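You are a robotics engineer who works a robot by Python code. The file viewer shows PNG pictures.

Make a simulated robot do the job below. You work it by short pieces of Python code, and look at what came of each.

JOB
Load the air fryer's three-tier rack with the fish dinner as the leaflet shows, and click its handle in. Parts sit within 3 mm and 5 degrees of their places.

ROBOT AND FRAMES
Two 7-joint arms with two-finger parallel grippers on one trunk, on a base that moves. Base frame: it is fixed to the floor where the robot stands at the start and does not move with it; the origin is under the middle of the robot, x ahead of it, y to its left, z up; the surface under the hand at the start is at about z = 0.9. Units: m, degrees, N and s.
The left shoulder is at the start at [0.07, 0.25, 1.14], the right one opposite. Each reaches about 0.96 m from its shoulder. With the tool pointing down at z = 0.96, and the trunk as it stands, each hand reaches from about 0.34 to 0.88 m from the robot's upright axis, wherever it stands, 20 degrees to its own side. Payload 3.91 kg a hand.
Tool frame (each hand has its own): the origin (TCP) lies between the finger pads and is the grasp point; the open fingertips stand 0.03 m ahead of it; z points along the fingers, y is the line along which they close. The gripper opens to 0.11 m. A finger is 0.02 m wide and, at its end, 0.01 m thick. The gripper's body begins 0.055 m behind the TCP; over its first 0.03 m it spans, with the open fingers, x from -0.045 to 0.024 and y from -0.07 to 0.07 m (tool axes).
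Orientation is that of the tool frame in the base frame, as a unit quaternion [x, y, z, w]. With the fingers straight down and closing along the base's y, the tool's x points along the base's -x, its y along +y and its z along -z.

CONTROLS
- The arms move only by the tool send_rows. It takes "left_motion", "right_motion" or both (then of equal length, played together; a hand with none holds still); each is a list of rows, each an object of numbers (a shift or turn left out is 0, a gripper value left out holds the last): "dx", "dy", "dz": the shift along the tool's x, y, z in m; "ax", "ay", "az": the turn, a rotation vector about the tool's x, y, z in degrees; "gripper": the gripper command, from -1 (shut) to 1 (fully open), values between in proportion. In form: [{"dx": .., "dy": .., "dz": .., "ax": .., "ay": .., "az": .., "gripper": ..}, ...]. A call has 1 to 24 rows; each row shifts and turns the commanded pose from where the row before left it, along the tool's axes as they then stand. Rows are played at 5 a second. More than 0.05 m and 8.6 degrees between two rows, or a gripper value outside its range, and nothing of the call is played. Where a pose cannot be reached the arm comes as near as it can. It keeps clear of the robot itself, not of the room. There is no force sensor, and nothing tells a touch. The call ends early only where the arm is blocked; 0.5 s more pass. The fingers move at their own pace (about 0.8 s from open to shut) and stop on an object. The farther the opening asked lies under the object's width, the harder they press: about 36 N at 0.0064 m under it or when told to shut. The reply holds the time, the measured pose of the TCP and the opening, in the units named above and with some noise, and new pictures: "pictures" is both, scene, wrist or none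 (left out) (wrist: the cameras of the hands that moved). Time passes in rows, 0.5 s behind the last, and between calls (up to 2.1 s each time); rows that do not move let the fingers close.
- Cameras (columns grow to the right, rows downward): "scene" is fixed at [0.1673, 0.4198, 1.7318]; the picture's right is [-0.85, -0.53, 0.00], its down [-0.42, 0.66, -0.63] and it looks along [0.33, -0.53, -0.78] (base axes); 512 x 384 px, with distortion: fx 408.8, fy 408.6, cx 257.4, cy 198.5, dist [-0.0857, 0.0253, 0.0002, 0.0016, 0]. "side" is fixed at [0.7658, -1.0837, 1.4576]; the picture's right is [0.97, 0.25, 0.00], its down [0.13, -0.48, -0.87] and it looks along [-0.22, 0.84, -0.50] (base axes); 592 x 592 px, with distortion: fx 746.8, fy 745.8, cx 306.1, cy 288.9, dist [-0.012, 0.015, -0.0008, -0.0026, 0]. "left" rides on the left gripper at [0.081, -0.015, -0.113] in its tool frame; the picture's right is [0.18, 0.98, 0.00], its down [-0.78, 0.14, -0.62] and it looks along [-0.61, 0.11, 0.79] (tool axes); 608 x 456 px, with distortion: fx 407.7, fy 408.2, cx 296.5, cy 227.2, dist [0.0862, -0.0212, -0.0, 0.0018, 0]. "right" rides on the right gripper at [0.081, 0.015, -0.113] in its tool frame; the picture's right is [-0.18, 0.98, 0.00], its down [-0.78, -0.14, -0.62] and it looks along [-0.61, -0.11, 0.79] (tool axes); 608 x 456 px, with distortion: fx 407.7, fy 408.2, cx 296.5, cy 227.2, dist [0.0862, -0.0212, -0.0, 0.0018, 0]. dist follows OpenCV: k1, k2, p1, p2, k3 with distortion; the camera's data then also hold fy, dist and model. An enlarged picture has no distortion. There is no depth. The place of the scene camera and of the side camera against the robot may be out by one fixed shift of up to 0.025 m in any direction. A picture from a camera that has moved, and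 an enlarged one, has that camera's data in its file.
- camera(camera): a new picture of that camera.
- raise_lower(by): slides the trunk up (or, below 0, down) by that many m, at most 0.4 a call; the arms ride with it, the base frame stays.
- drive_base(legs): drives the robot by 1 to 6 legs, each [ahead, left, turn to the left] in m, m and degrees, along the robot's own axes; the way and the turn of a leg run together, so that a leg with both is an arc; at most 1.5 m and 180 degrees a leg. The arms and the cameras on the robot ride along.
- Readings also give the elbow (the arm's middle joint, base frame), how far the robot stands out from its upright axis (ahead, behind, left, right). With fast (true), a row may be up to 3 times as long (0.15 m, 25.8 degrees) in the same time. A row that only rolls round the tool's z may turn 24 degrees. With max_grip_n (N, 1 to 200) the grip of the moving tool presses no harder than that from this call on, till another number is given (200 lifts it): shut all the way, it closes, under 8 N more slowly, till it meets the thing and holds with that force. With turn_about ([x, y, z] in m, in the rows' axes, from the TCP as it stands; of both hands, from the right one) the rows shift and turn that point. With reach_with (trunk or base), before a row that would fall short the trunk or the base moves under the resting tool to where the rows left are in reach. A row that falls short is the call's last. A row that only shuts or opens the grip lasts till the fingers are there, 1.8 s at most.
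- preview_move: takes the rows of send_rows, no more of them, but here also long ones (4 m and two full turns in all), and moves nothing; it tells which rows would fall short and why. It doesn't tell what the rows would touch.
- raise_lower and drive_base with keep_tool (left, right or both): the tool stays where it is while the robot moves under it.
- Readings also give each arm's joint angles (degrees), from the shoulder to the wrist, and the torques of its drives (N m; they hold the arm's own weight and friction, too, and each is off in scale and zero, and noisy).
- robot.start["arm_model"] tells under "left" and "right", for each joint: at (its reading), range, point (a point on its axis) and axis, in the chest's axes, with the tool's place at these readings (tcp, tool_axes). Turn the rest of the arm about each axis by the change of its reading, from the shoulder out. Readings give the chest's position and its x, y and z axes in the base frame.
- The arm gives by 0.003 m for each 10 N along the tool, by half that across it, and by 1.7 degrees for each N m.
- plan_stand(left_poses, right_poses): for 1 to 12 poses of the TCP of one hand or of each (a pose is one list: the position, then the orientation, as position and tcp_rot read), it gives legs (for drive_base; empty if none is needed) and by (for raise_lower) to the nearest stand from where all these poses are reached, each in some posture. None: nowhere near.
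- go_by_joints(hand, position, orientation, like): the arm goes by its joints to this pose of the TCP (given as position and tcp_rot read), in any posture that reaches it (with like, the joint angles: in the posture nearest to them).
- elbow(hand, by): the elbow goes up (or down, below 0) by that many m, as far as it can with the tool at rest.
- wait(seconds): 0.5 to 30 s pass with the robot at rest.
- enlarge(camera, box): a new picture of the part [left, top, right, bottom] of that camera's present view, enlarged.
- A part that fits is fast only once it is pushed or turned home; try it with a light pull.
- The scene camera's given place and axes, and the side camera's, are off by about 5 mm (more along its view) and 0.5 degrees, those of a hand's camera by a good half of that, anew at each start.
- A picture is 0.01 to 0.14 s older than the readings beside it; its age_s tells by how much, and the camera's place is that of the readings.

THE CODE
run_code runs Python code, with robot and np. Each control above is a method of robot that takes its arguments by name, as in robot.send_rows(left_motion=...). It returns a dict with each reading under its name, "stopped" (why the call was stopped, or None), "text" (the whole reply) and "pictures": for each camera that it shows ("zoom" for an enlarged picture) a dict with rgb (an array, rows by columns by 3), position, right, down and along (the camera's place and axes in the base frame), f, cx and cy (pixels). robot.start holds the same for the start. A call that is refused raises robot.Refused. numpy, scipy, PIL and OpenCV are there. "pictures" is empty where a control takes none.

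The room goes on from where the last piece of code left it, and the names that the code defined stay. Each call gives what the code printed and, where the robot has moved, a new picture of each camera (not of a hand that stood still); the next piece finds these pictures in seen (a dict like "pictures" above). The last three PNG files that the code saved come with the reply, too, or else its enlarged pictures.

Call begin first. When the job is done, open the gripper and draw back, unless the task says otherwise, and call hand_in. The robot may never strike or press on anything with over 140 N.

Request:
begin()

```text
The code runs in /workdir/runs/start0.
time_s: 0.0
left_position: [0.614, 0.1856, 1.2214]
left_tcp_rot: [-0.001, 1.0, 0.0, -0.001]
left_gripper_width: 0.1101
left_joint angles: [107.7, 32.2, -75.4, 82.1, -77.3, 115.2, -125.2]
left_joint torques: [21.41, -0.27, 12.38, -1.86, -0.39, 0.35, -0.11]
left_elbow: [0.4014, 0.448, 1.2507]
right_position: [0.4521, -0.2143, 1.2059]
right_tcp_rot: [0.0, 1.0, 0.0, -0.001]
right_gripper_width: 0.1098
right_joint angles: [107.2, 46.8, -68.6, 113.1, -63.8, 115.2, -105.4]
right_joint torques: [23.57, -1.91, 7.76, -3.97, -0.08, 0.4, -0.27]
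right_elbow: [0.3417, -0.5257, 1.232]
trunk travel left (down, up): [-0.575, 0.365]
robot x, y, heading: [-0.0017, -0.0002, -0.3]
stands out: [0.67, 0.29, 0.528, 0.608]
chest position: [0.004, 0.0001, 1.1401]
chest axes: [[1.0, 0.0, -0.004], [0.0, 1.0, 0.0003], [0.004, -0.0003, 1.0]]
at 0 s; pictures: scene, right, left, side
```

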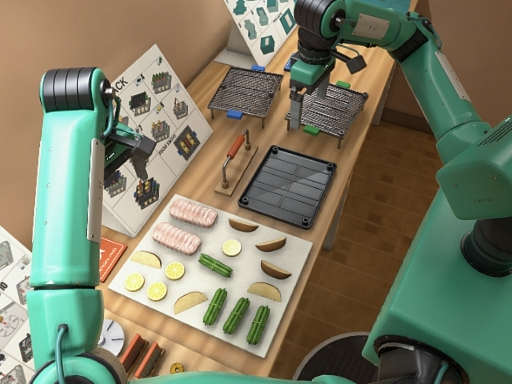

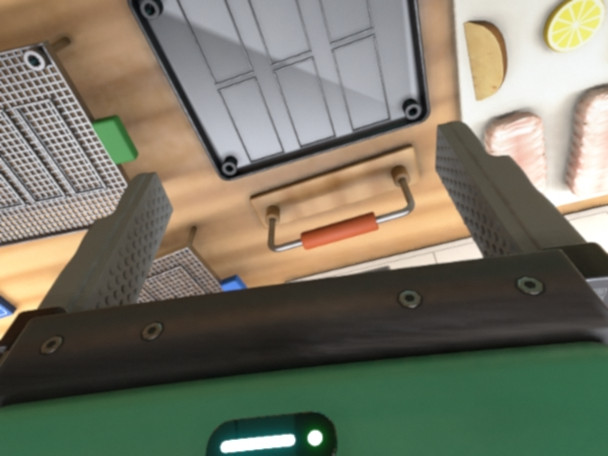

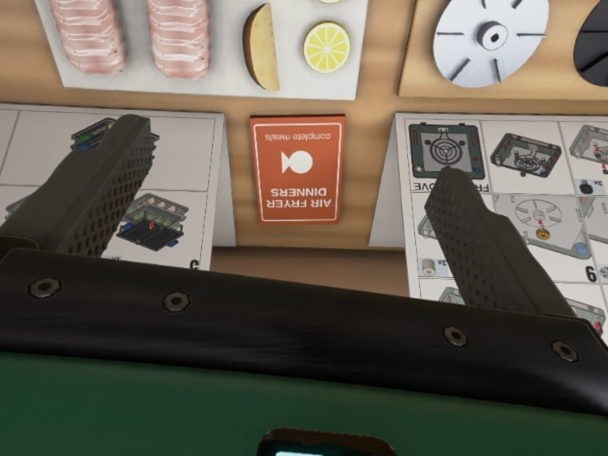

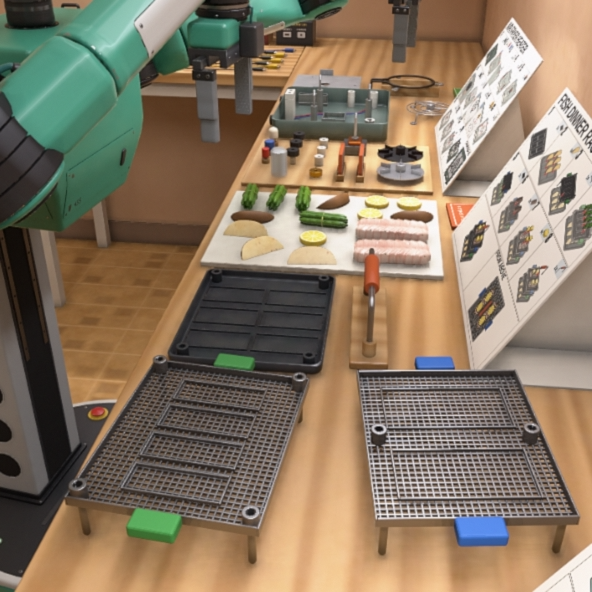

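```python
print(robot.start.keys())
print(robot.start['arm_model'])
for k,v in robot.start['pictures'].items():
    print(k,{a:b for a,b in v.items() if a!='rgb'})
r=robot.enlarge(camera='scene',box=[90,40,220,240])
r=robot.enlarge(camera='side',box=[440,80,592,380])
```

```text
dict_keys(['stopped', 'text', 'time_s', 'left_position', 'left_tcp_rot', 'left_gripper_width', 'left_joint angles', 'left_joint torques', 'left_elbow', 'right_position', 'right_tcp_rot', 'right_gripper_width', 'right_joint angles', 'right_joint torques', 'right_elbow', 'trunk travel left (down, up)', 'robot x, y, heading', 'stands out', 'chest position', 'chest axes', 'pictures', 'arm_model'])
{'left': {'at': [107.7, 32.17, -75.42, 82.15, -77.33, 115.24, -125.19], 'range': [[-66.0, 170.0], [-23.0, 147.0], [-147.0, 147.0], [2.0, 144.0], [-164.0, 164.0], [-115.0, 115.0], [-172.0, 172.0]], 'point': [[0.0654, 0.1747, 0.0005], [0.0654, 0.2503, 0.0005], [0.1621, 0.3142, 0.0318], [0.3958, 0.4469, 0.1126], [0.4721, 0.3723, 0.1677], [0.6027, 0.1864, 0.2759], [0.6031, 0.1864, 0.2209]], 'axis': [[0.0, -1.0, 0.0003], [-0.3078, 0.0003, 0.9515], [-0.8054, -0.5325, -0.2604], [0.4254, -0.2134, -0.8795], [-0.5189, 0.7386, -0.4303], [0.8167, 0.5771, 0.0057], [-0.0071, 0.0002, 1.0]], 'slides': [False, False, False, False, False, False, False], 'tcp': [0.604, 0.1864, 0.0859], 'tool_axes': [[-1.0, -0.0009, -0.0071], [-0.0009, 1.0, -0.0002], [0.0071, -0.0002, -1.0]]}, 'right': {'at': [107.25, 46.81, -68.6, 113.14, -63.76, 115.16, -105.45], 'range': [[-66.0, 170.0], [-23.0, 147.0], [-147.0, 147.0], [2.0, 144.0], [-164.0, 164.0], [-115.0, 115.0], [-172.0, 172.0]], 'point': [[0.0654, -0.1741, 0.0006], [0.0654, -0.2497, 0.0007], [0.1438, -0.3372, 0.0254], [0.3373, -0.5286, 0.094], [0.3817, -0.4336, 0.1526], [0.4416, -0.2141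, 0.2599], [0.442, -0.2141, 0.2049]], 'axis': [[0.0, -1.0, 0.0003], [0.3003, -0.0003, -0.9538], [0.6528, -0.7291, 0.2057], [-0.5334, -0.2495, 0.8082], [0.2381, 0.8726, 0.4265], [-0.9639, 0.2663, -0.0068], [0.007, -0.0003, -1.0]], 'slides': [False, False, False, False, False, False, False], 'tcp': [0.443, -0.2142, 0.0699], 'tool_axes': [[-1.0, 0.0, -0.007], [0.0, 1.0, -0.0003], [0.007, -0.0003, -1.0]]}}
scene {'position': array([0.1673, 0.4198, 1.7318]), 'right': array([-0.8459, -0.5333,  0.    ]), 'down': array([-0.4153,  0.6588, -0.6273]), 'along': array([ 0.3345, -0.5307, -0.7788]), 'f': 408.8, 'cx': 257.4, 'cy': 198.5, 'fy': 408.6, 'dist': array([-0.0857,  0.0253,  0.0002,  0.0016,  0.    ]), 'model': 'radial', 'age_s': 0.025}
right {'position': array([ 0.3717, -0.1983,  1.3184]), 'right': array([1.784e-01, 9.840e-01, 7.000e-04]), 'down': array([ 0.776 , -0.1411,  0.6148]), 'along': array([ 0.6049, -0.1092, -0.7888]), 'f': 407.7, 'cx': 296.5, 'cy': 227.2, 'fy': 408.2, 'dist': array([ 0.0862, -0.0212, -0.    ,  0.0018,  0.    ]), 'model': 'radial', 'age_s': 0.045}
left {'position': array([0.5329, 0.1699, 1.3355]), 'right': array([-0.1783,  0.9839,  0.0013]), 'down': array([0.776 , 0.1397, 0.615 ]), 'along': array([ 0.6049,  0.1106, -0.7885]), 'f': 407.7, 'cx': 296.5, 'cy': 227.2, 'fy': 408.2, 'dist': array([ 0.0862, -0.0212, -0.    ,  0.0018,  0.    ]), 'model': 'radial', 'age_s': 0.044}
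side {'position': array([ 0.7658, -1.0837,  1.4576]), 'right': array([0.9675, 0.2527, 0.    ]), 'down': array([ 0.1253, -0.4798, -0.8684]), 'along': array([-0.2194,  0.8402, -0.4959]), 'f': 746.8, 'cx': 306.1, 'cy': 288.9, 'fy': 745.8, 'dist': array([-0.012 ,  0.015 , -0.0008, -0.0026,  0.    ]), 'model': 'radial', 'age_s': 0.035}
at 0 s; pictures: 002_zoom.png, 003_zoom.png
```

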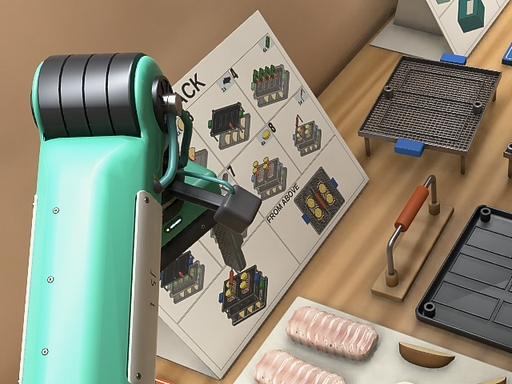

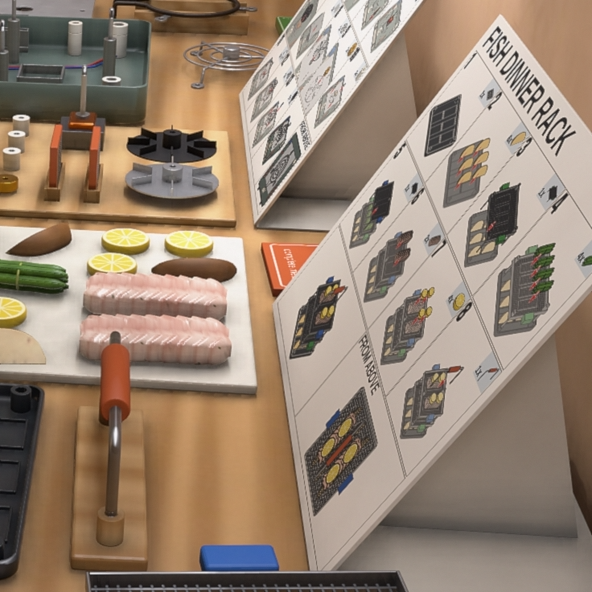

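```python
import cv2, json
from PIL import Image
from scipy.spatial.transform import Rotation as R, Slerp
np.set_printoptions(precision=4,suppress=True)
S=dict(robot.start)
def upd(r):
    for k,v in r.items():
        if k not in('pictures','text'): S[k]=v
    if r.get('stopped'): print('STOPPED:',r['stopped'])
    return r
def pose(h):
    return np.array(S[h+'_position'],float),R.from_quat(S[h+'_tcp_rot'])
def Kd(p):
    K=np.array([[p['f'],0,p['cx']],[0,p.get('fy',p['f']),p['cy']],[0,0,1.]])
    d=np.array(p.get('dist',np.zeros(5)),float) if p.get('dist') is not None else np.zeros(5)
    return K,d
def CR(p): return np.stack([p['right'],p['down'],p['along']],1).astype(float)
def ray(p,uv):
    K,d=Kd(p)
    n=cv2.undistortPoints(np.array(uv,float).reshape(-1,1,2),K,d).reshape(-1,2)
    v=np.c_[n,np.ones(len(n))]@CR(p).T
    return v/np.linalg.norm(v,axis=1,keepdims=True)
def onz(p,uv,z):
    v=ray(p,uv); o=np.array(p['position'],float)
    t=(z-o[2])/v[:,2]
    return o+v*t[:,None]
def proj(p,X):
    K,d=Kd(p)
    Xc=(np.array(X,float).reshape(-1,3)-p['position'])@CR(p)
    return cv2.projectPoints(Xc,np.zeros(3),np.zeros(3),K,d)[0].reshape(-1,2)
def tri(obs):
    A=np.zeros((3,3));b=np.zeros(3);L=[]
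    for p,uv in obs:
        v=ray(p,[uv])[0];o=np.array(p['position'],float);M=np.eye(3)-np.outer(v,v);A+=M;b+=M@o;L.append((M,o))
    X=np.linalg.solve(A,b)
    return X,[round(float(np.linalg.norm(M@(X-o))),4) for M,o in L]
P0=robot.start['pictures']
sc,sd=P0['scene'],P0['side']
print('leaflet top right',tri([(sc,(155,44)),(sd,(567,88))]))
print('leaflet bot right',tri([(sc,(213,132)),(sd,(473,372))]))
print('leaflet bot left',tri([(sc,(133,237)),(sd,(452,232))]))
print('board',tri([(sc,(313,243)),(sd,(201,263))]),tri([(sc,(175,194)),(sd,(443,276))]))
print('green tab',tri([(sc,(311,130)),(sd,(235,361))]))
print('blue tab',tri([(sc,(234,114)),(sd,(434,362))]))
print('handle',tri([(sc,(236,146)),(sd,(372,270))]))
```

```text
leaflet top right (array([ 0.8358, -0.1865,  1.2324]), [0.0048, 0.0048])
leaflet bot right (array([ 0.7758, -0.2929,  0.9011]), [0.0008, 0.0008])
leaflet bot left (array([0.7157, 0.1183, 0.901 ]), [0.0014, 0.0014])
board (array([ 0.3369, -0.1018,  0.9009]), [0.0011, 0.0011]) (array([ 0.716 , -0.0439,  0.8996]), [0.0014, 0.0014])
green tab (array([ 0.5057, -0.4081,  0.9494]), [0.0024, 0.0024])
blue tab (array([ 0.7317, -0.3492,  0.9485]), [0.0022, 0.0022])
handle (array([ 0.6295, -0.2094,  0.9843]), [0.0008, 0.0008])
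at 0 s; pictures: none, as the robot has not moved
```

```python
def mkrows(p0,r0,wps,step=0.04,astep=7.5):
    rows=[];p=np.array(p0,float);r=r0
    for w in wps:
        p1=np.array(w[0],float) if w[0] is not None else p
        r1=w[1] if len(w)>1 and w[1] is not None else r
        st=w[2] if len(w)>2 and w[2] is not None else step
        rv=(r.inv()*r1).as_rotvec()
        n=max(1,int(np.ceil(np.linalg.norm(p1-p)/st-1e-9)),int(np.ceil(np.degrees(np.linalg.norm(rv))/astep-1e-9)))
        for i in range(n):
            ri=r*R.from_rotvec(rv*i/n)
            d=ri.inv().apply((p1-p)/n);a=np.degrees(rv/n)
            rows.append(dict(dx=float(d[0]),dy=float(d[1]),dz=float(d[2]),ax=float(a[0]),ay=float(a[1]),az=float(a[2])))
        p,r=p1,r1
    return rows
def send(h,rows,**kw):
    r=None
    for i in range(0,len(rows),24):
        r=upd(robot.send_rows(**{h+'_motion':rows[i:i+24]},**kw))
        if r.get('stopped'): print(r['text']); raise RuntimeError('stopped')
    return r
def path(h,wps,step=0.04,astep=7.5,grip=None,**kw):
    p,r=pose(h)
    rows=mkrows(p,r,wps,step,astep)
    if grip is not None: rows[0]['gripper']=float(grip)
    return send(h,rows,**kw)
def goto(h,p=None,rot=None,step=0.04,astep=7.5,grip=None,**kw):
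    r=path(h,[(p,rot)],step,astep,grip,**kw)
    q,rr=pose(h)
    print(h,'at',q,'err mm',None if p is None else np.round((q-p)*1000,1),'rot err',None if rot is None else np.round(np.degrees((rr*rot.inv()).as_rotvec()),2),'w',S[h+'_gripper_width'])
    return r
DOWN=R.from_quat([0,1,0,0])
def ori(yaw=0,pitch=0,roll=0):
    # pitch>0: fingers lean toward the hand's ahead (+x for yaw 0)
    return R.from_euler('z',yaw,degrees=True)*R.from_euler('y',-pitch,degrees=True)*R.from_euler('x',roll,degrees=True)*DOWN
def prev(h,wps):
    p,r=pose(h); rows=mkrows(p,r,wps,step=10,astep=400)
    print(robot.preview_move(**{h+'_motion':rows})['text'])
def save(p,name,rot=0,scale=1):
    im=p['rgb'] if isinstance(p,dict) else p
    im=np.rot90(im,rot)
    if scale!=1: im=cv2.resize(np.ascontiguousarray(im),None,fx=scale,fy=scale,interpolation=cv2.INTER_CUBIC)
    Image.fromarray(np.ascontiguousarray(im)).save(name)
def cam(c):
    r=robot.camera(camera=c); return r['pictures'][c]
def zoom(c,box):
    return robot.enlarge(camera=c,box=[int(round(b)) for b in box])['pictures']['zoom']
prev('left',[([0.42,0.45,1.22],ori(0))])
prev('right',[([0.55,-0.08,1.30],ori(0,30))])
```

```text
every row is in reach
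every row is in reach
at 0 s; pictures: scene, side
```

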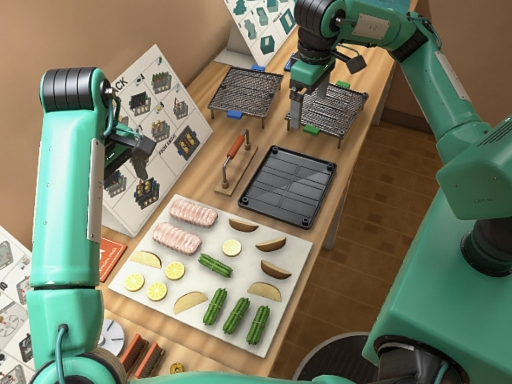

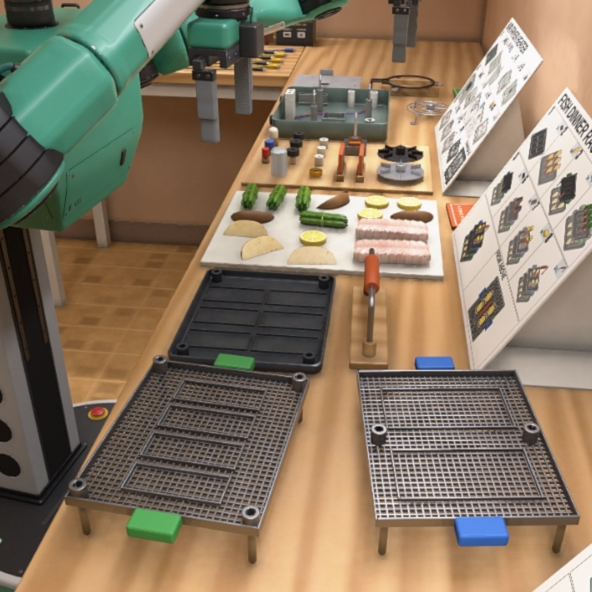

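```python
goto('left',[0.45,0.50,1.22],ori(0))
goto('right',[0.55,-0.13,1.32],ori(8,30))
```

```text
left at [0.4481 0.4998 1.2167] err mm [-1.9 -0.2 -3.3] rot err [0.   0.11 0.  ] w 0.1101
right at [ 0.5489 -0.1301  1.3213] err mm [-1.1 -0.1  1.3] rot err [-0.25  0.02  0.  ] w 0.1098
at 5 s; pictures: scene, right, left, side
```

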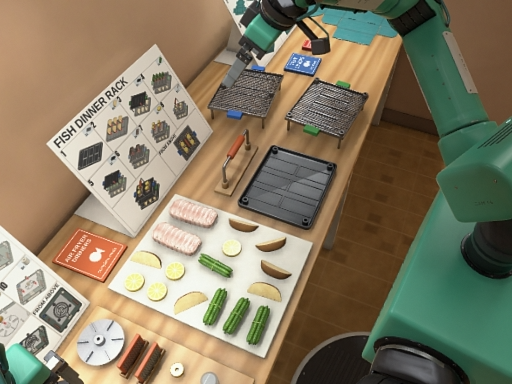

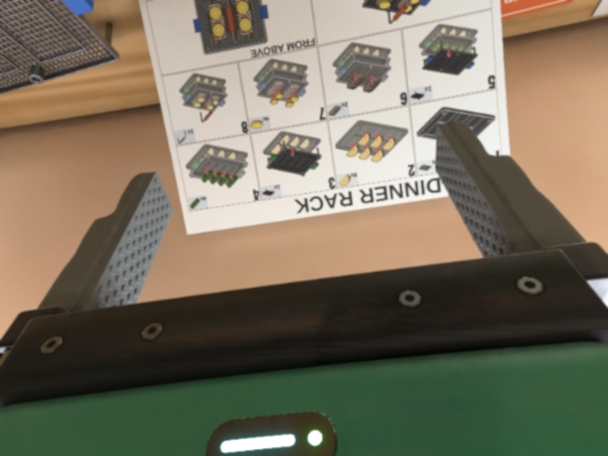

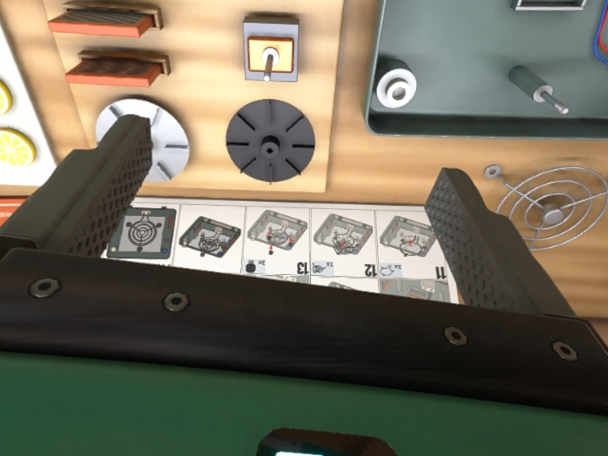

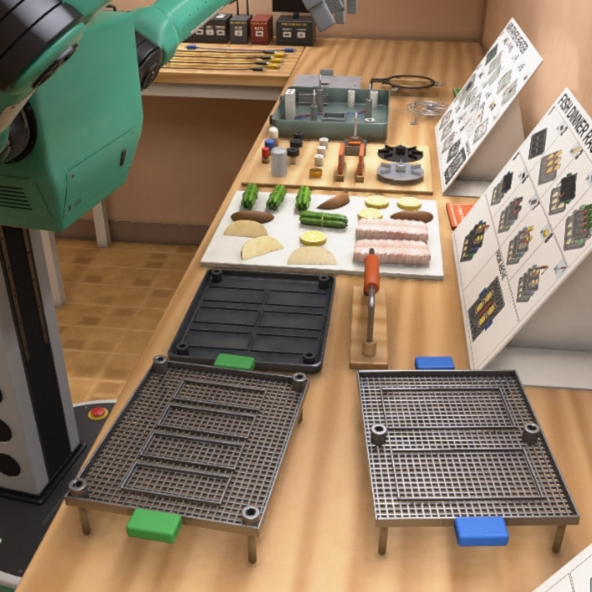

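```python
goto('right',[0.56,-0.11,1.27],ori(10,24))
p=cam('right'); save(p,'a.png',2,2)
```

```text
right at [ 0.5583 -0.111   1.2693] err mm [-1.7 -1.  -0.7] rot err [ 0.36 -0.08 -0.07] w 0.1098
at 6 s; pictures: scene, right, side, a.png
```

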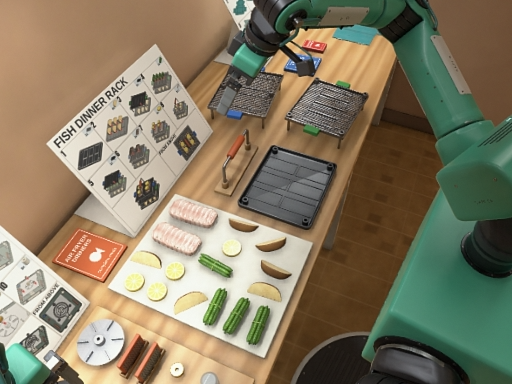

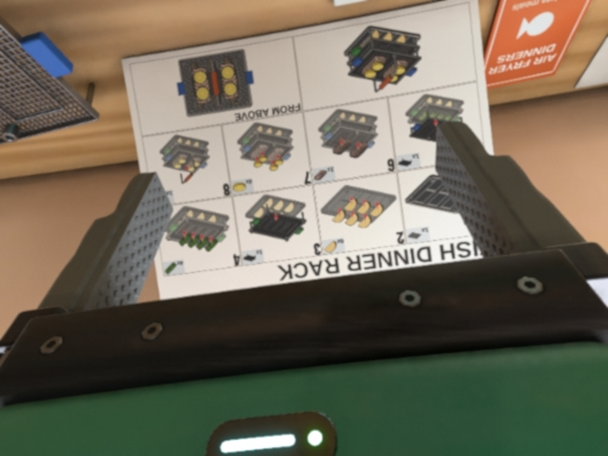

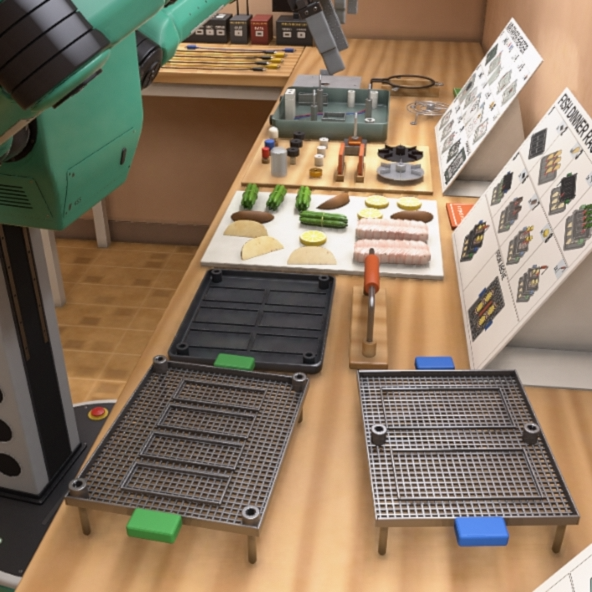

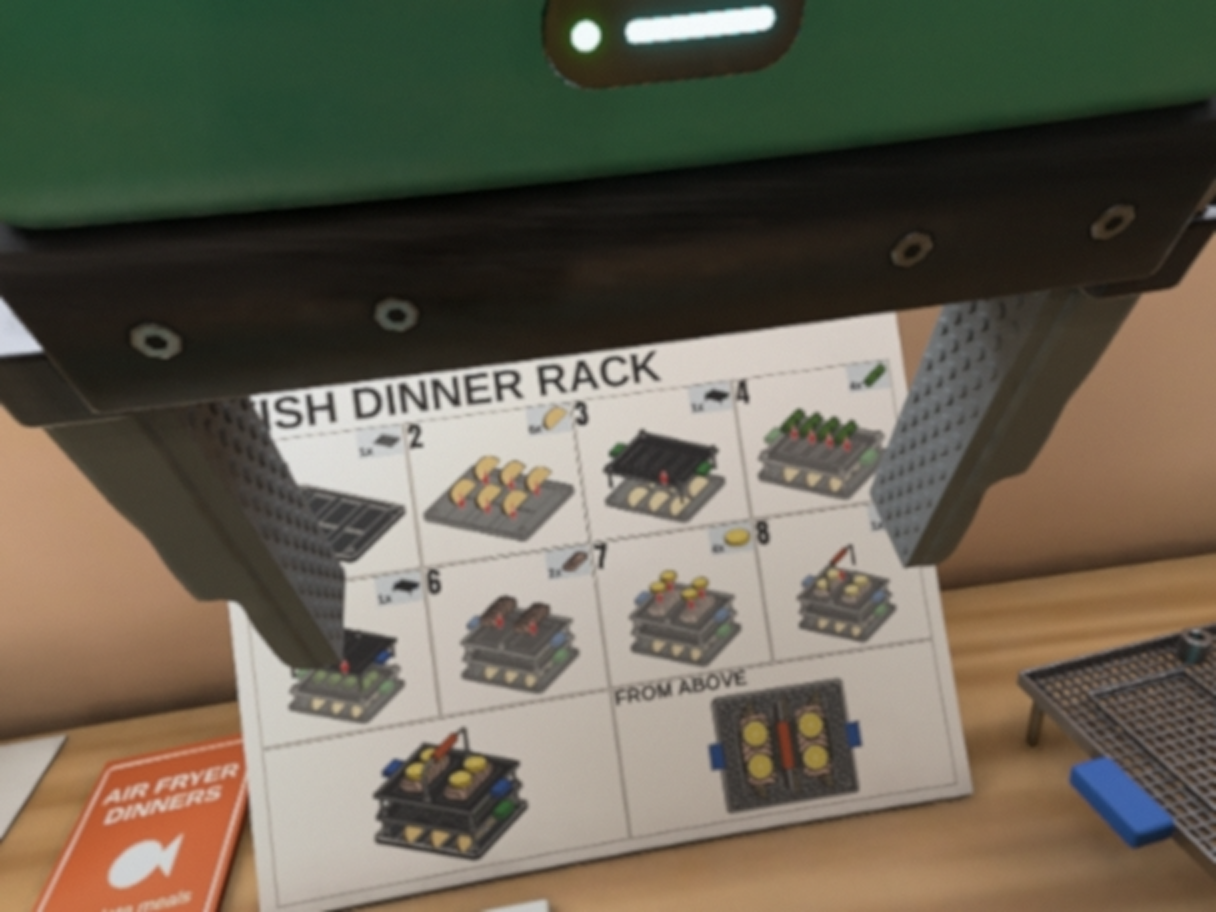

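```python
z=zoom('right',[310,170,410,260]); save(z,'a.png',2,1.6); print(z['rgb'].shape)
z=zoom('right',[230,180,330,270]); save(z,'b.png',2,1.6)
z=zoom('right',[150,190,250,280]); save(z,'c.png',2,1.6)
```

```text
(454, 608, 3)
at 6 s; pictures: a.png, b.png, c.png
```

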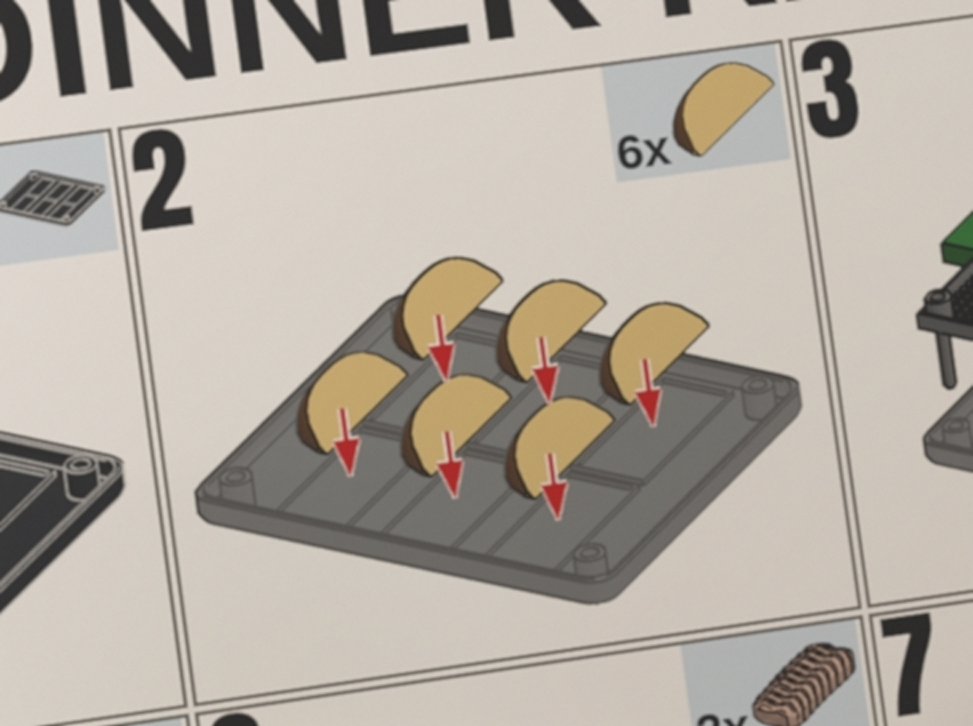

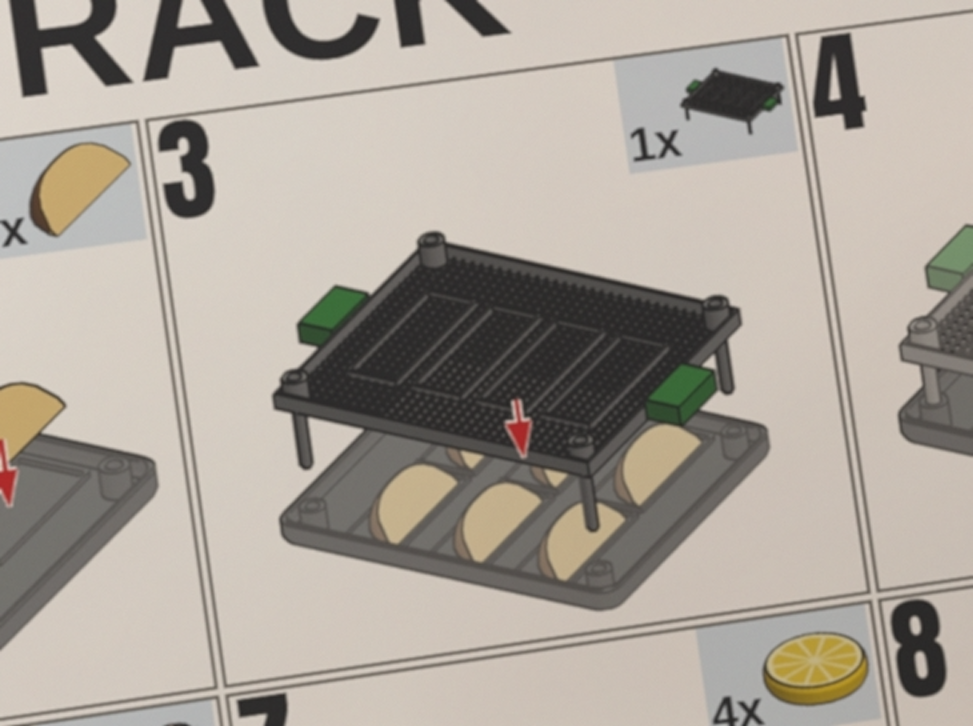

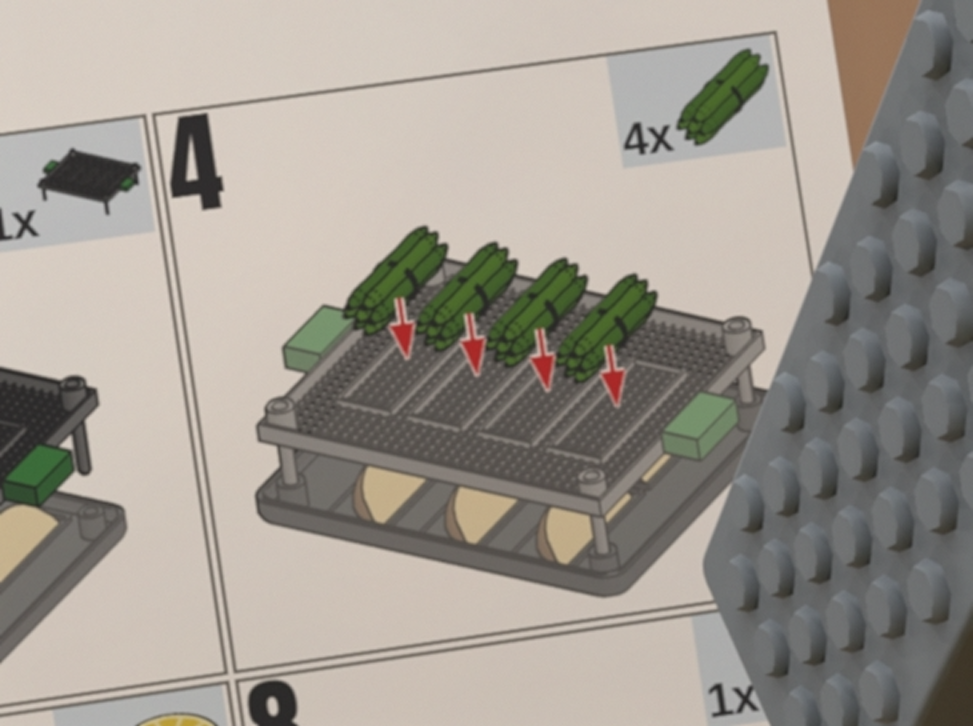

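```python
z=zoom('right',[300,100,400,190]); save(z,'a.png',2,1.6)
z=zoom('right',[215,110,315,200]); save(z,'b.png',2,1.6)
z=zoom('right',[135,120,235,210]); save(z,'c.png',2,1.6)
```

```text
at 6 s; pictures: a.png, b.png, c.png
```

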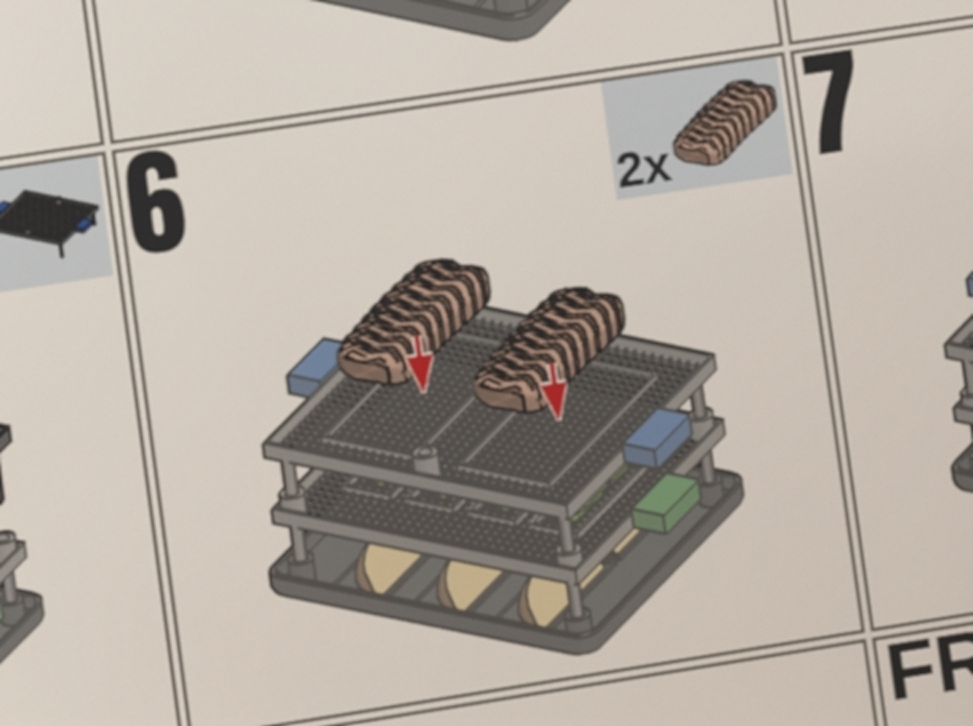

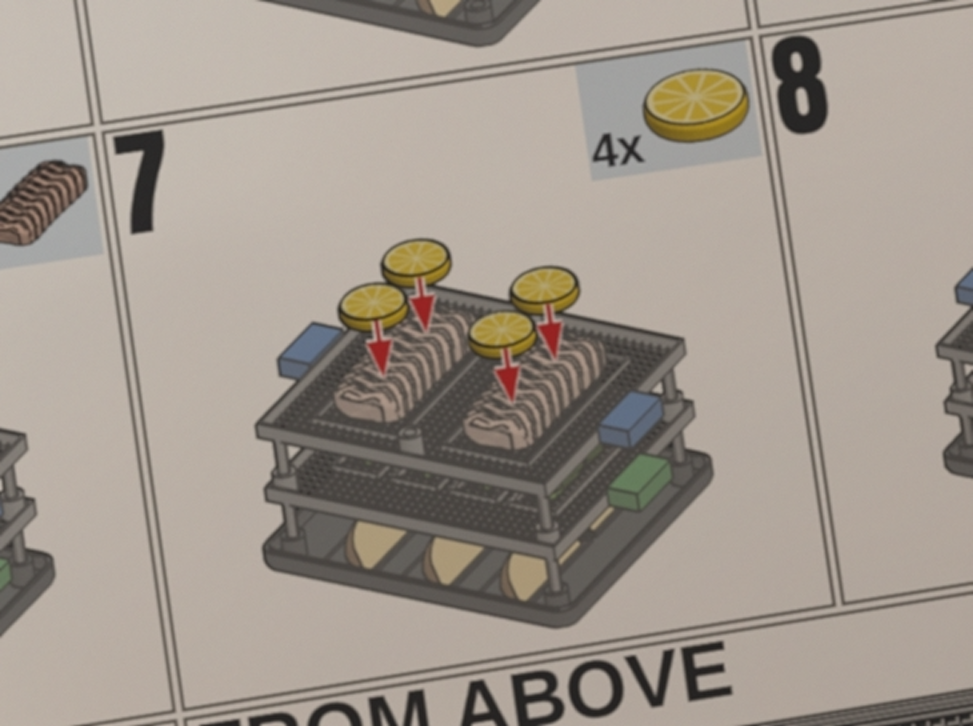

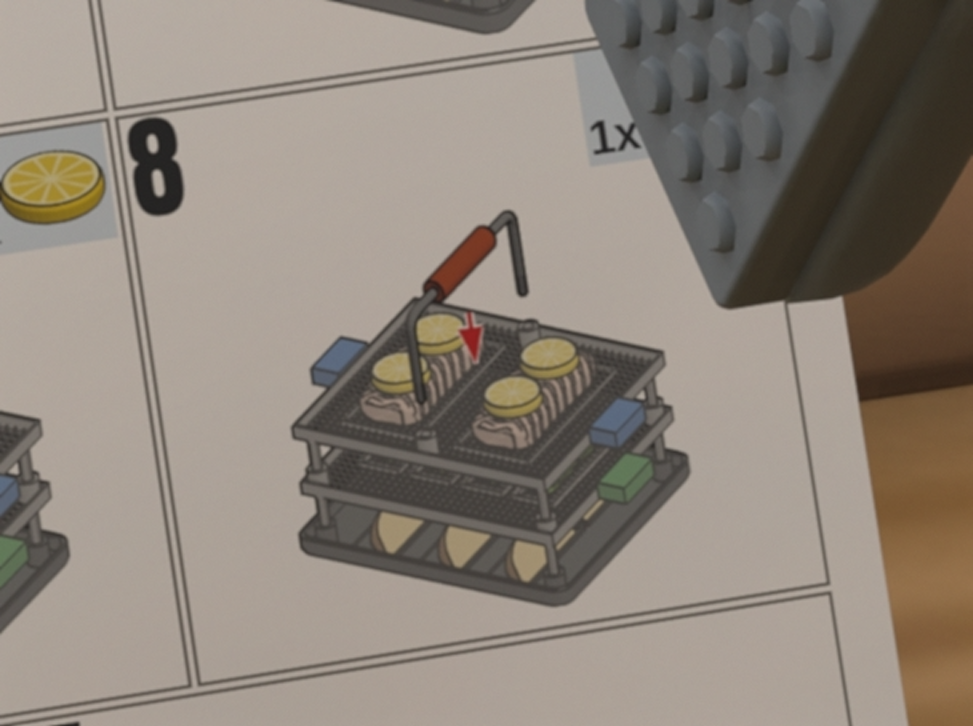

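```python
z=zoom('right',[332,12,432,102]); save(z,'a.png',2,1.8)
z=zoom('right',[165,38,265,128]); save(z,'b.png',2,1.8)
z=zoom('scene',[55,120,135,200]); save(z,'c.png',0,1.8)
```

```text
at 6 s; pictures: a.png, b.png, c.png
```

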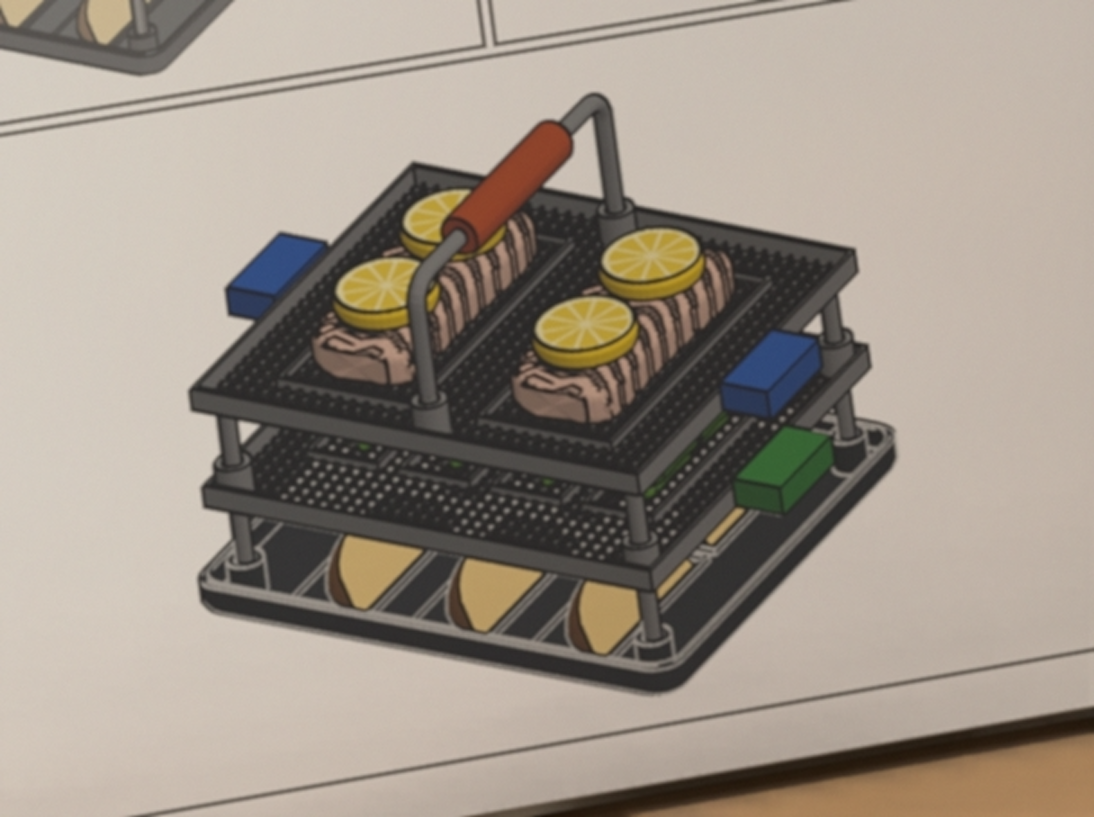

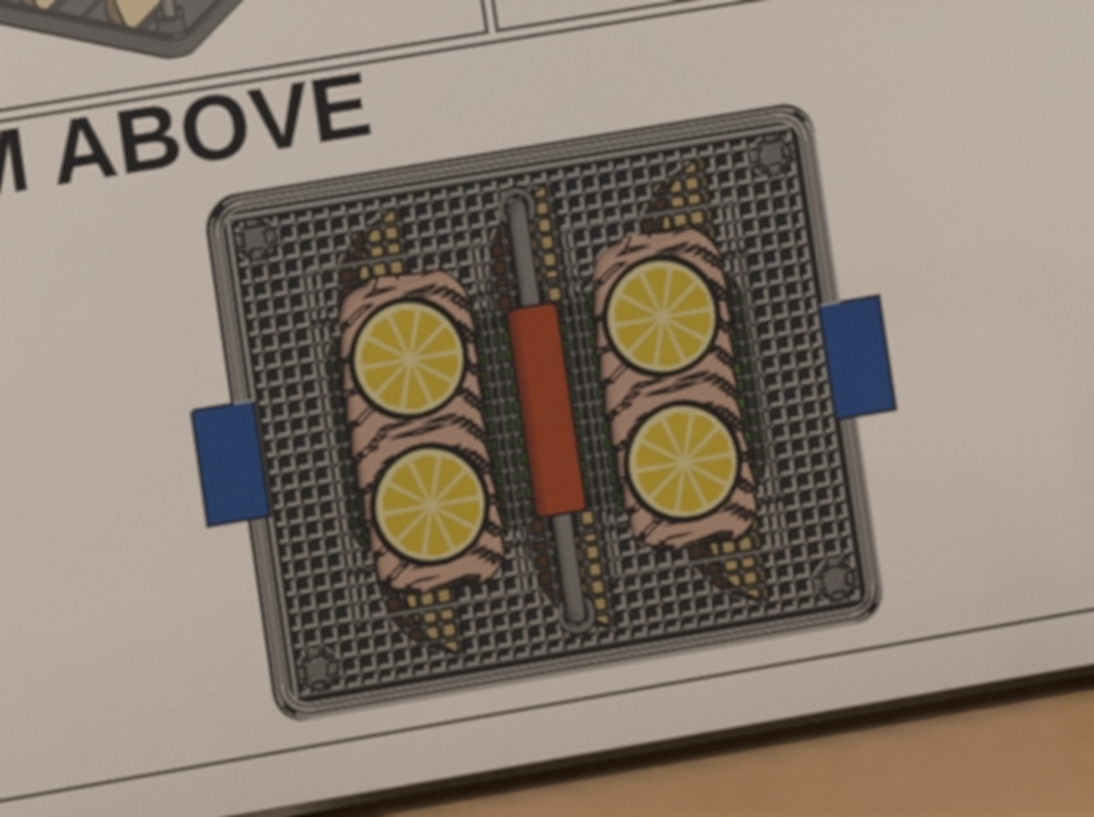

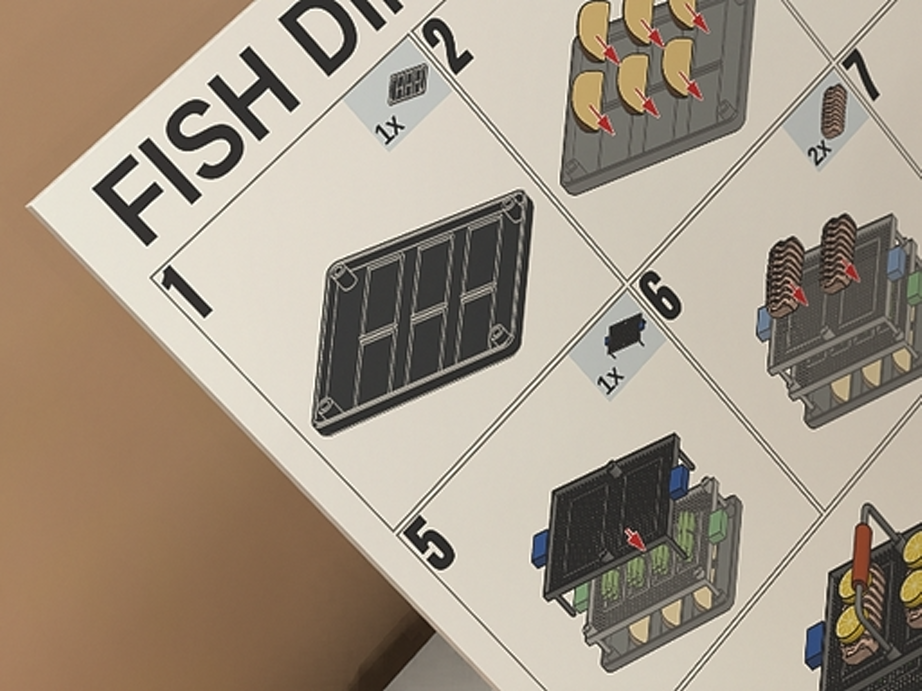

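```python
LEAF={}
LEAF['above']=zoom('right',[165,38,265,128]); LEAF['final']=zoom('right',[332,12,432,102]); LEAF['2']=zoom('right',[310,170,410,260]); LEAF['3']=zoom('right',[230,180,330,270]);LEAF['4']=zoom('right',[150,190,250,280]);LEAF['6']=zoom('right',[300,100,400,190]);LEAF['7']=zoom('right',[215,110,315,200])
LEAF['all']=cam('right')
print({a:b for a,b in LEAF['above'].items() if a!='rgb'})
goto('right',[0.40,-0.22,1.12],ori(8,-12))
p=cam('right'); save(p,'a.png',2,2)
print(S['right_joint angles'],S['chest position'])
```

```text
{'position': array([ 0.4358, -0.117 ,  1.3394]), 'right': array([-0.0101,  0.9968,  0.0789]), 'down': array([ 0.4733, -0.0648,  0.8785]), 'along': array([ 0.8808,  0.0462, -0.4711]), 'f': 2107.8, 'cx': 720.4, 'cy': 960.4, 'age_s': 0.044}
right at [ 0.4023 -0.2212  1.1191] err mm [ 2.3 -1.2 -0.9] rot err [-0.17 -0.04  0.21] w 0.1098
[112.2, 52.7, -87.1, 122.8, -56.3, 104.8, -113.4] [0.0042, 0.0012, 1.1398]
at 8 s; pictures: scene, right, side, a.png
```

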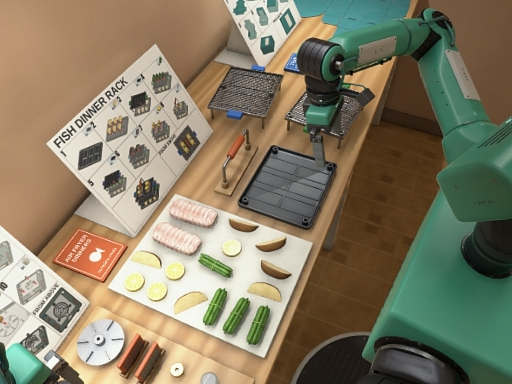

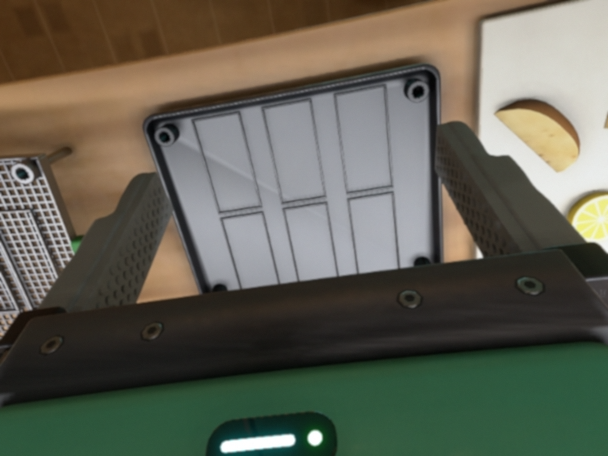

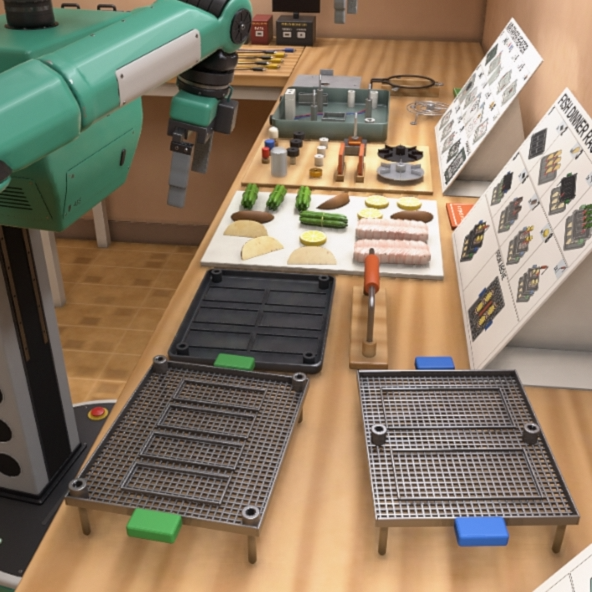

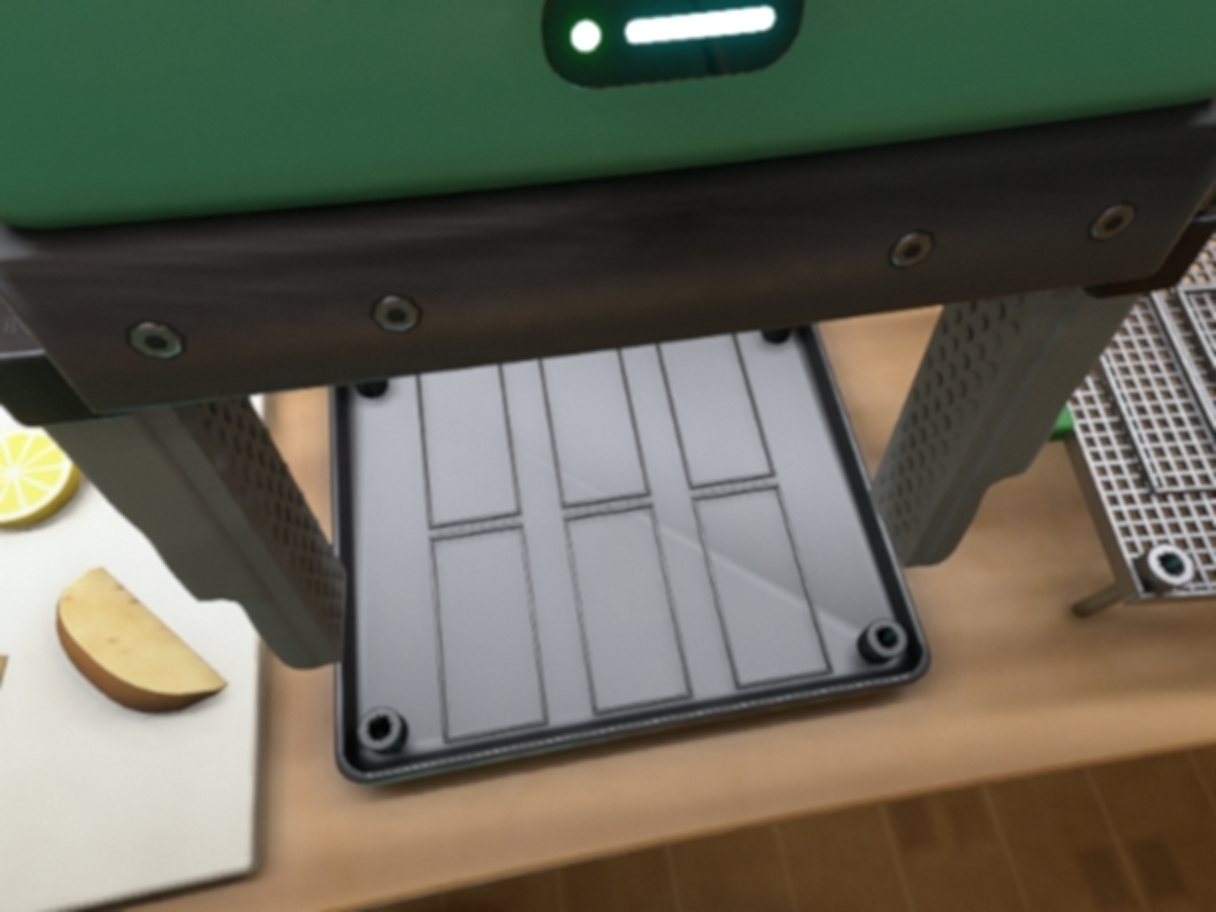

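```python
import time
t=time.time()
for i in range(5):
    r=robot.enlarge(camera='right',box=[100,0,252,114]); z=r['pictures']['zoom']
    print(z['position'],z['along'],z['right'],z['f'],z['cx'],z['cy'],r.get('right_position'),r.get('right_tcp_rot'))
print(time.time()-t, r.keys(), r['text'])
```

```text
[ 0.3439 -0.2134  1.247 ] [ 0.4402 -0.05   -0.8965] [ 0.0332  0.9986 -0.0395] 1666.6 786.5 906.0 None None
[ 0.3439 -0.2134  1.247 ] [ 0.4402 -0.05   -0.8965] [ 0.0332  0.9986 -0.0395] 1666.6 786.5 906.0 None None
[ 0.3439 -0.2134  1.247 ] [ 0.4402 -0.05   -0.8965] [ 0.0332  0.9986 -0.0395] 1666.6 786.5 906.0 None None
[ 0.3439 -0.2134  1.247 ] [ 0.4402 -0.05   -0.8965] [ 0.0332  0.9986 -0.0395] 1666.6 786.5 906.0 None None
[ 0.3439 -0.2134  1.247 ] [ 0.4402 -0.05   -0.8965] [ 0.0332  0.9986 -0.0395] 1666.6 786.5 906.0 None None
2.6619222164154053 dict_keys(['stopped', 'text', '4.09 times; it has an f, cx and cy of its own', 'pictures']) 4.09 times; it has an f, cx and cy of its own
at 8 s; pictures: 035_zoom.png, 036_zoom.png, 037_zoom.png
```

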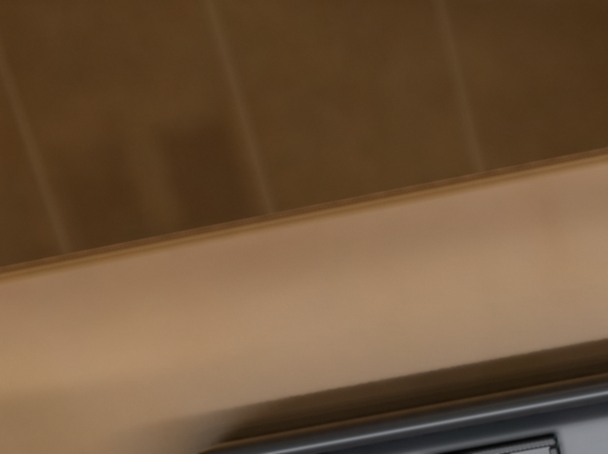

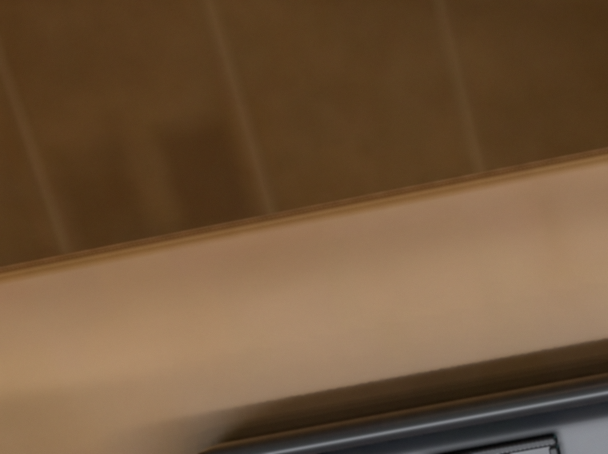

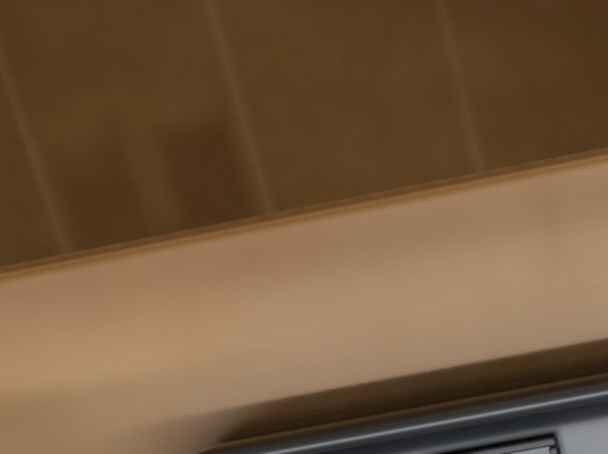

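```python
for i in range(5):
    r=upd(robot.wait(seconds=0.5)); c=cam('right'); p,rr=pose('right')
    print(p,S['right_tcp_rot'],c['position'],c['along'],'in tool',rr.inv().apply(c['position']-p),rr.inv().apply(c['along']),rr.inv().apply(c['right']))
def mosaic(c,box=(0,0,608,300),mag=3):
    base=cam(c); H,W=base['rgb'].shape[:2]
    tw,th=W/mag,H/mag
    nx=max(1,int(np.ceil((box[2]-box[0])/(tw*0.88)-0.14))); ny=max(1,int(np.ceil((box[3]-box[1])/(th*0.88)-0.14)))
    xs=np.linspace(box[0],box[2]-tw,nx) if nx>1 else [(box[0]+box[2]-tw)/2]; ys=np.linspace(box[1],box[3]-th,ny) if ny>1 else [(box[1]+box[3]-th)/2]
    F=base['f']*mag; CX=(base['cx']-box[0])*mag; CY=(base['cy']-box[1])*mag
    w,h=int((box[2]-box[0])*mag),int((box[3]-box[1])*mag)
    acc=np.zeros((h,w,3),np.float32); wt=np.zeros((h,w),np.float32)
    for y in ys:
        for x in xs:
            x=min(max(x,0),W-tw); y=min(max(y,0),H-th)
            z=zoom(c,[x,y,x+tw,y+th]); s=F/z['f']
            M=np.array([[s,0,CX-s*z['cx']],[0,s,CY-s*z['cy']]])
            hh,ww=z['rgb'].shape[:2]
            m=np.minimum(np.minimum(np.arange(hh),np.arange(hh)[::-1])[:,None],np.minimum(np.arange(ww),np.arange(ww)[::-1])[None,:]).astype(np.float32)
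            m=np.clip(m-2,0,30)
            mm=cv2.warpAffine(m,M,(w,h))
            acc+=cv2.warpAffine(z['rgb'].astype(np.float32),M,(w,h),flags=cv2.INTER_CUBIC)*mm[...,None]; wt+=mm
    out=dict(rgb=np.clip(acc/np.maximum(wt,1e-6)[...,None],0,255).astype(np.uint8),position=z['position'],right=z['right'],down=z['down'],along=z['along'],f=F,cx=CX,cy=CY,cam=c)
    if c in('left','right'): out['tcp']=pose(c)
    return out
t=time.time(); m=mosaic('right'); print(time.time()-t); save(m,'a.png',2)
```

```text
[ 0.4024 -0.2213  1.1193] [-0.071, 0.992, -0.009, -0.104] [ 0.344  -0.2135  1.2472] [ 0.4403 -0.0501 -0.8965] in tool [ 0.082   0.0157 -0.1134] [-0.6055 -0.1097  0.7883] [-0.1792  0.9838 -0.0006]
[ 0.4025 -0.2212  1.1193] [-0.071, 0.992, -0.009, -0.104] [ 0.344  -0.2134  1.2472] [ 0.4405 -0.05   -0.8964] in tool [ 0.0821  0.0157 -0.1134] [-0.6057 -0.1096  0.7882] [-0.179   0.9838 -0.0007]
[ 0.4025 -0.2212  1.1193] [-0.071, 0.992, -0.009, -0.104] [ 0.344  -0.2134  1.2472] [ 0.4405 -0.05   -0.8964] in tool [ 0.0821  0.0157 -0.1134] [-0.6057 -0.1096  0.7882] [-0.179   0.9838 -0.0007]
[ 0.4025 -0.2212  1.1193] [-0.071, 0.992, -0.009, -0.104] [ 0.344  -0.2134  1.2472] [ 0.4405 -0.05   -0.8964] in tool [ 0.0821  0.0157 -0.1134] [-0.6057 -0.1096  0.7882] [-0.179   0.9838 -0.0007]
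[ 0.4025 -0.2212  1.1193] [-0.071, 0.992, -0.009, -0.104] [ 0.344  -0.2134  1.2472] [ 0.4405 -0.05   -0.8964] in tool [ 0.0821  0.0157 -0.1134] [-0.6057 -0.1096  0.7882] [-0.179   0.9838 -0.0007]
10.198563814163208
at 10 s; pictures: scene, side, a.png
```

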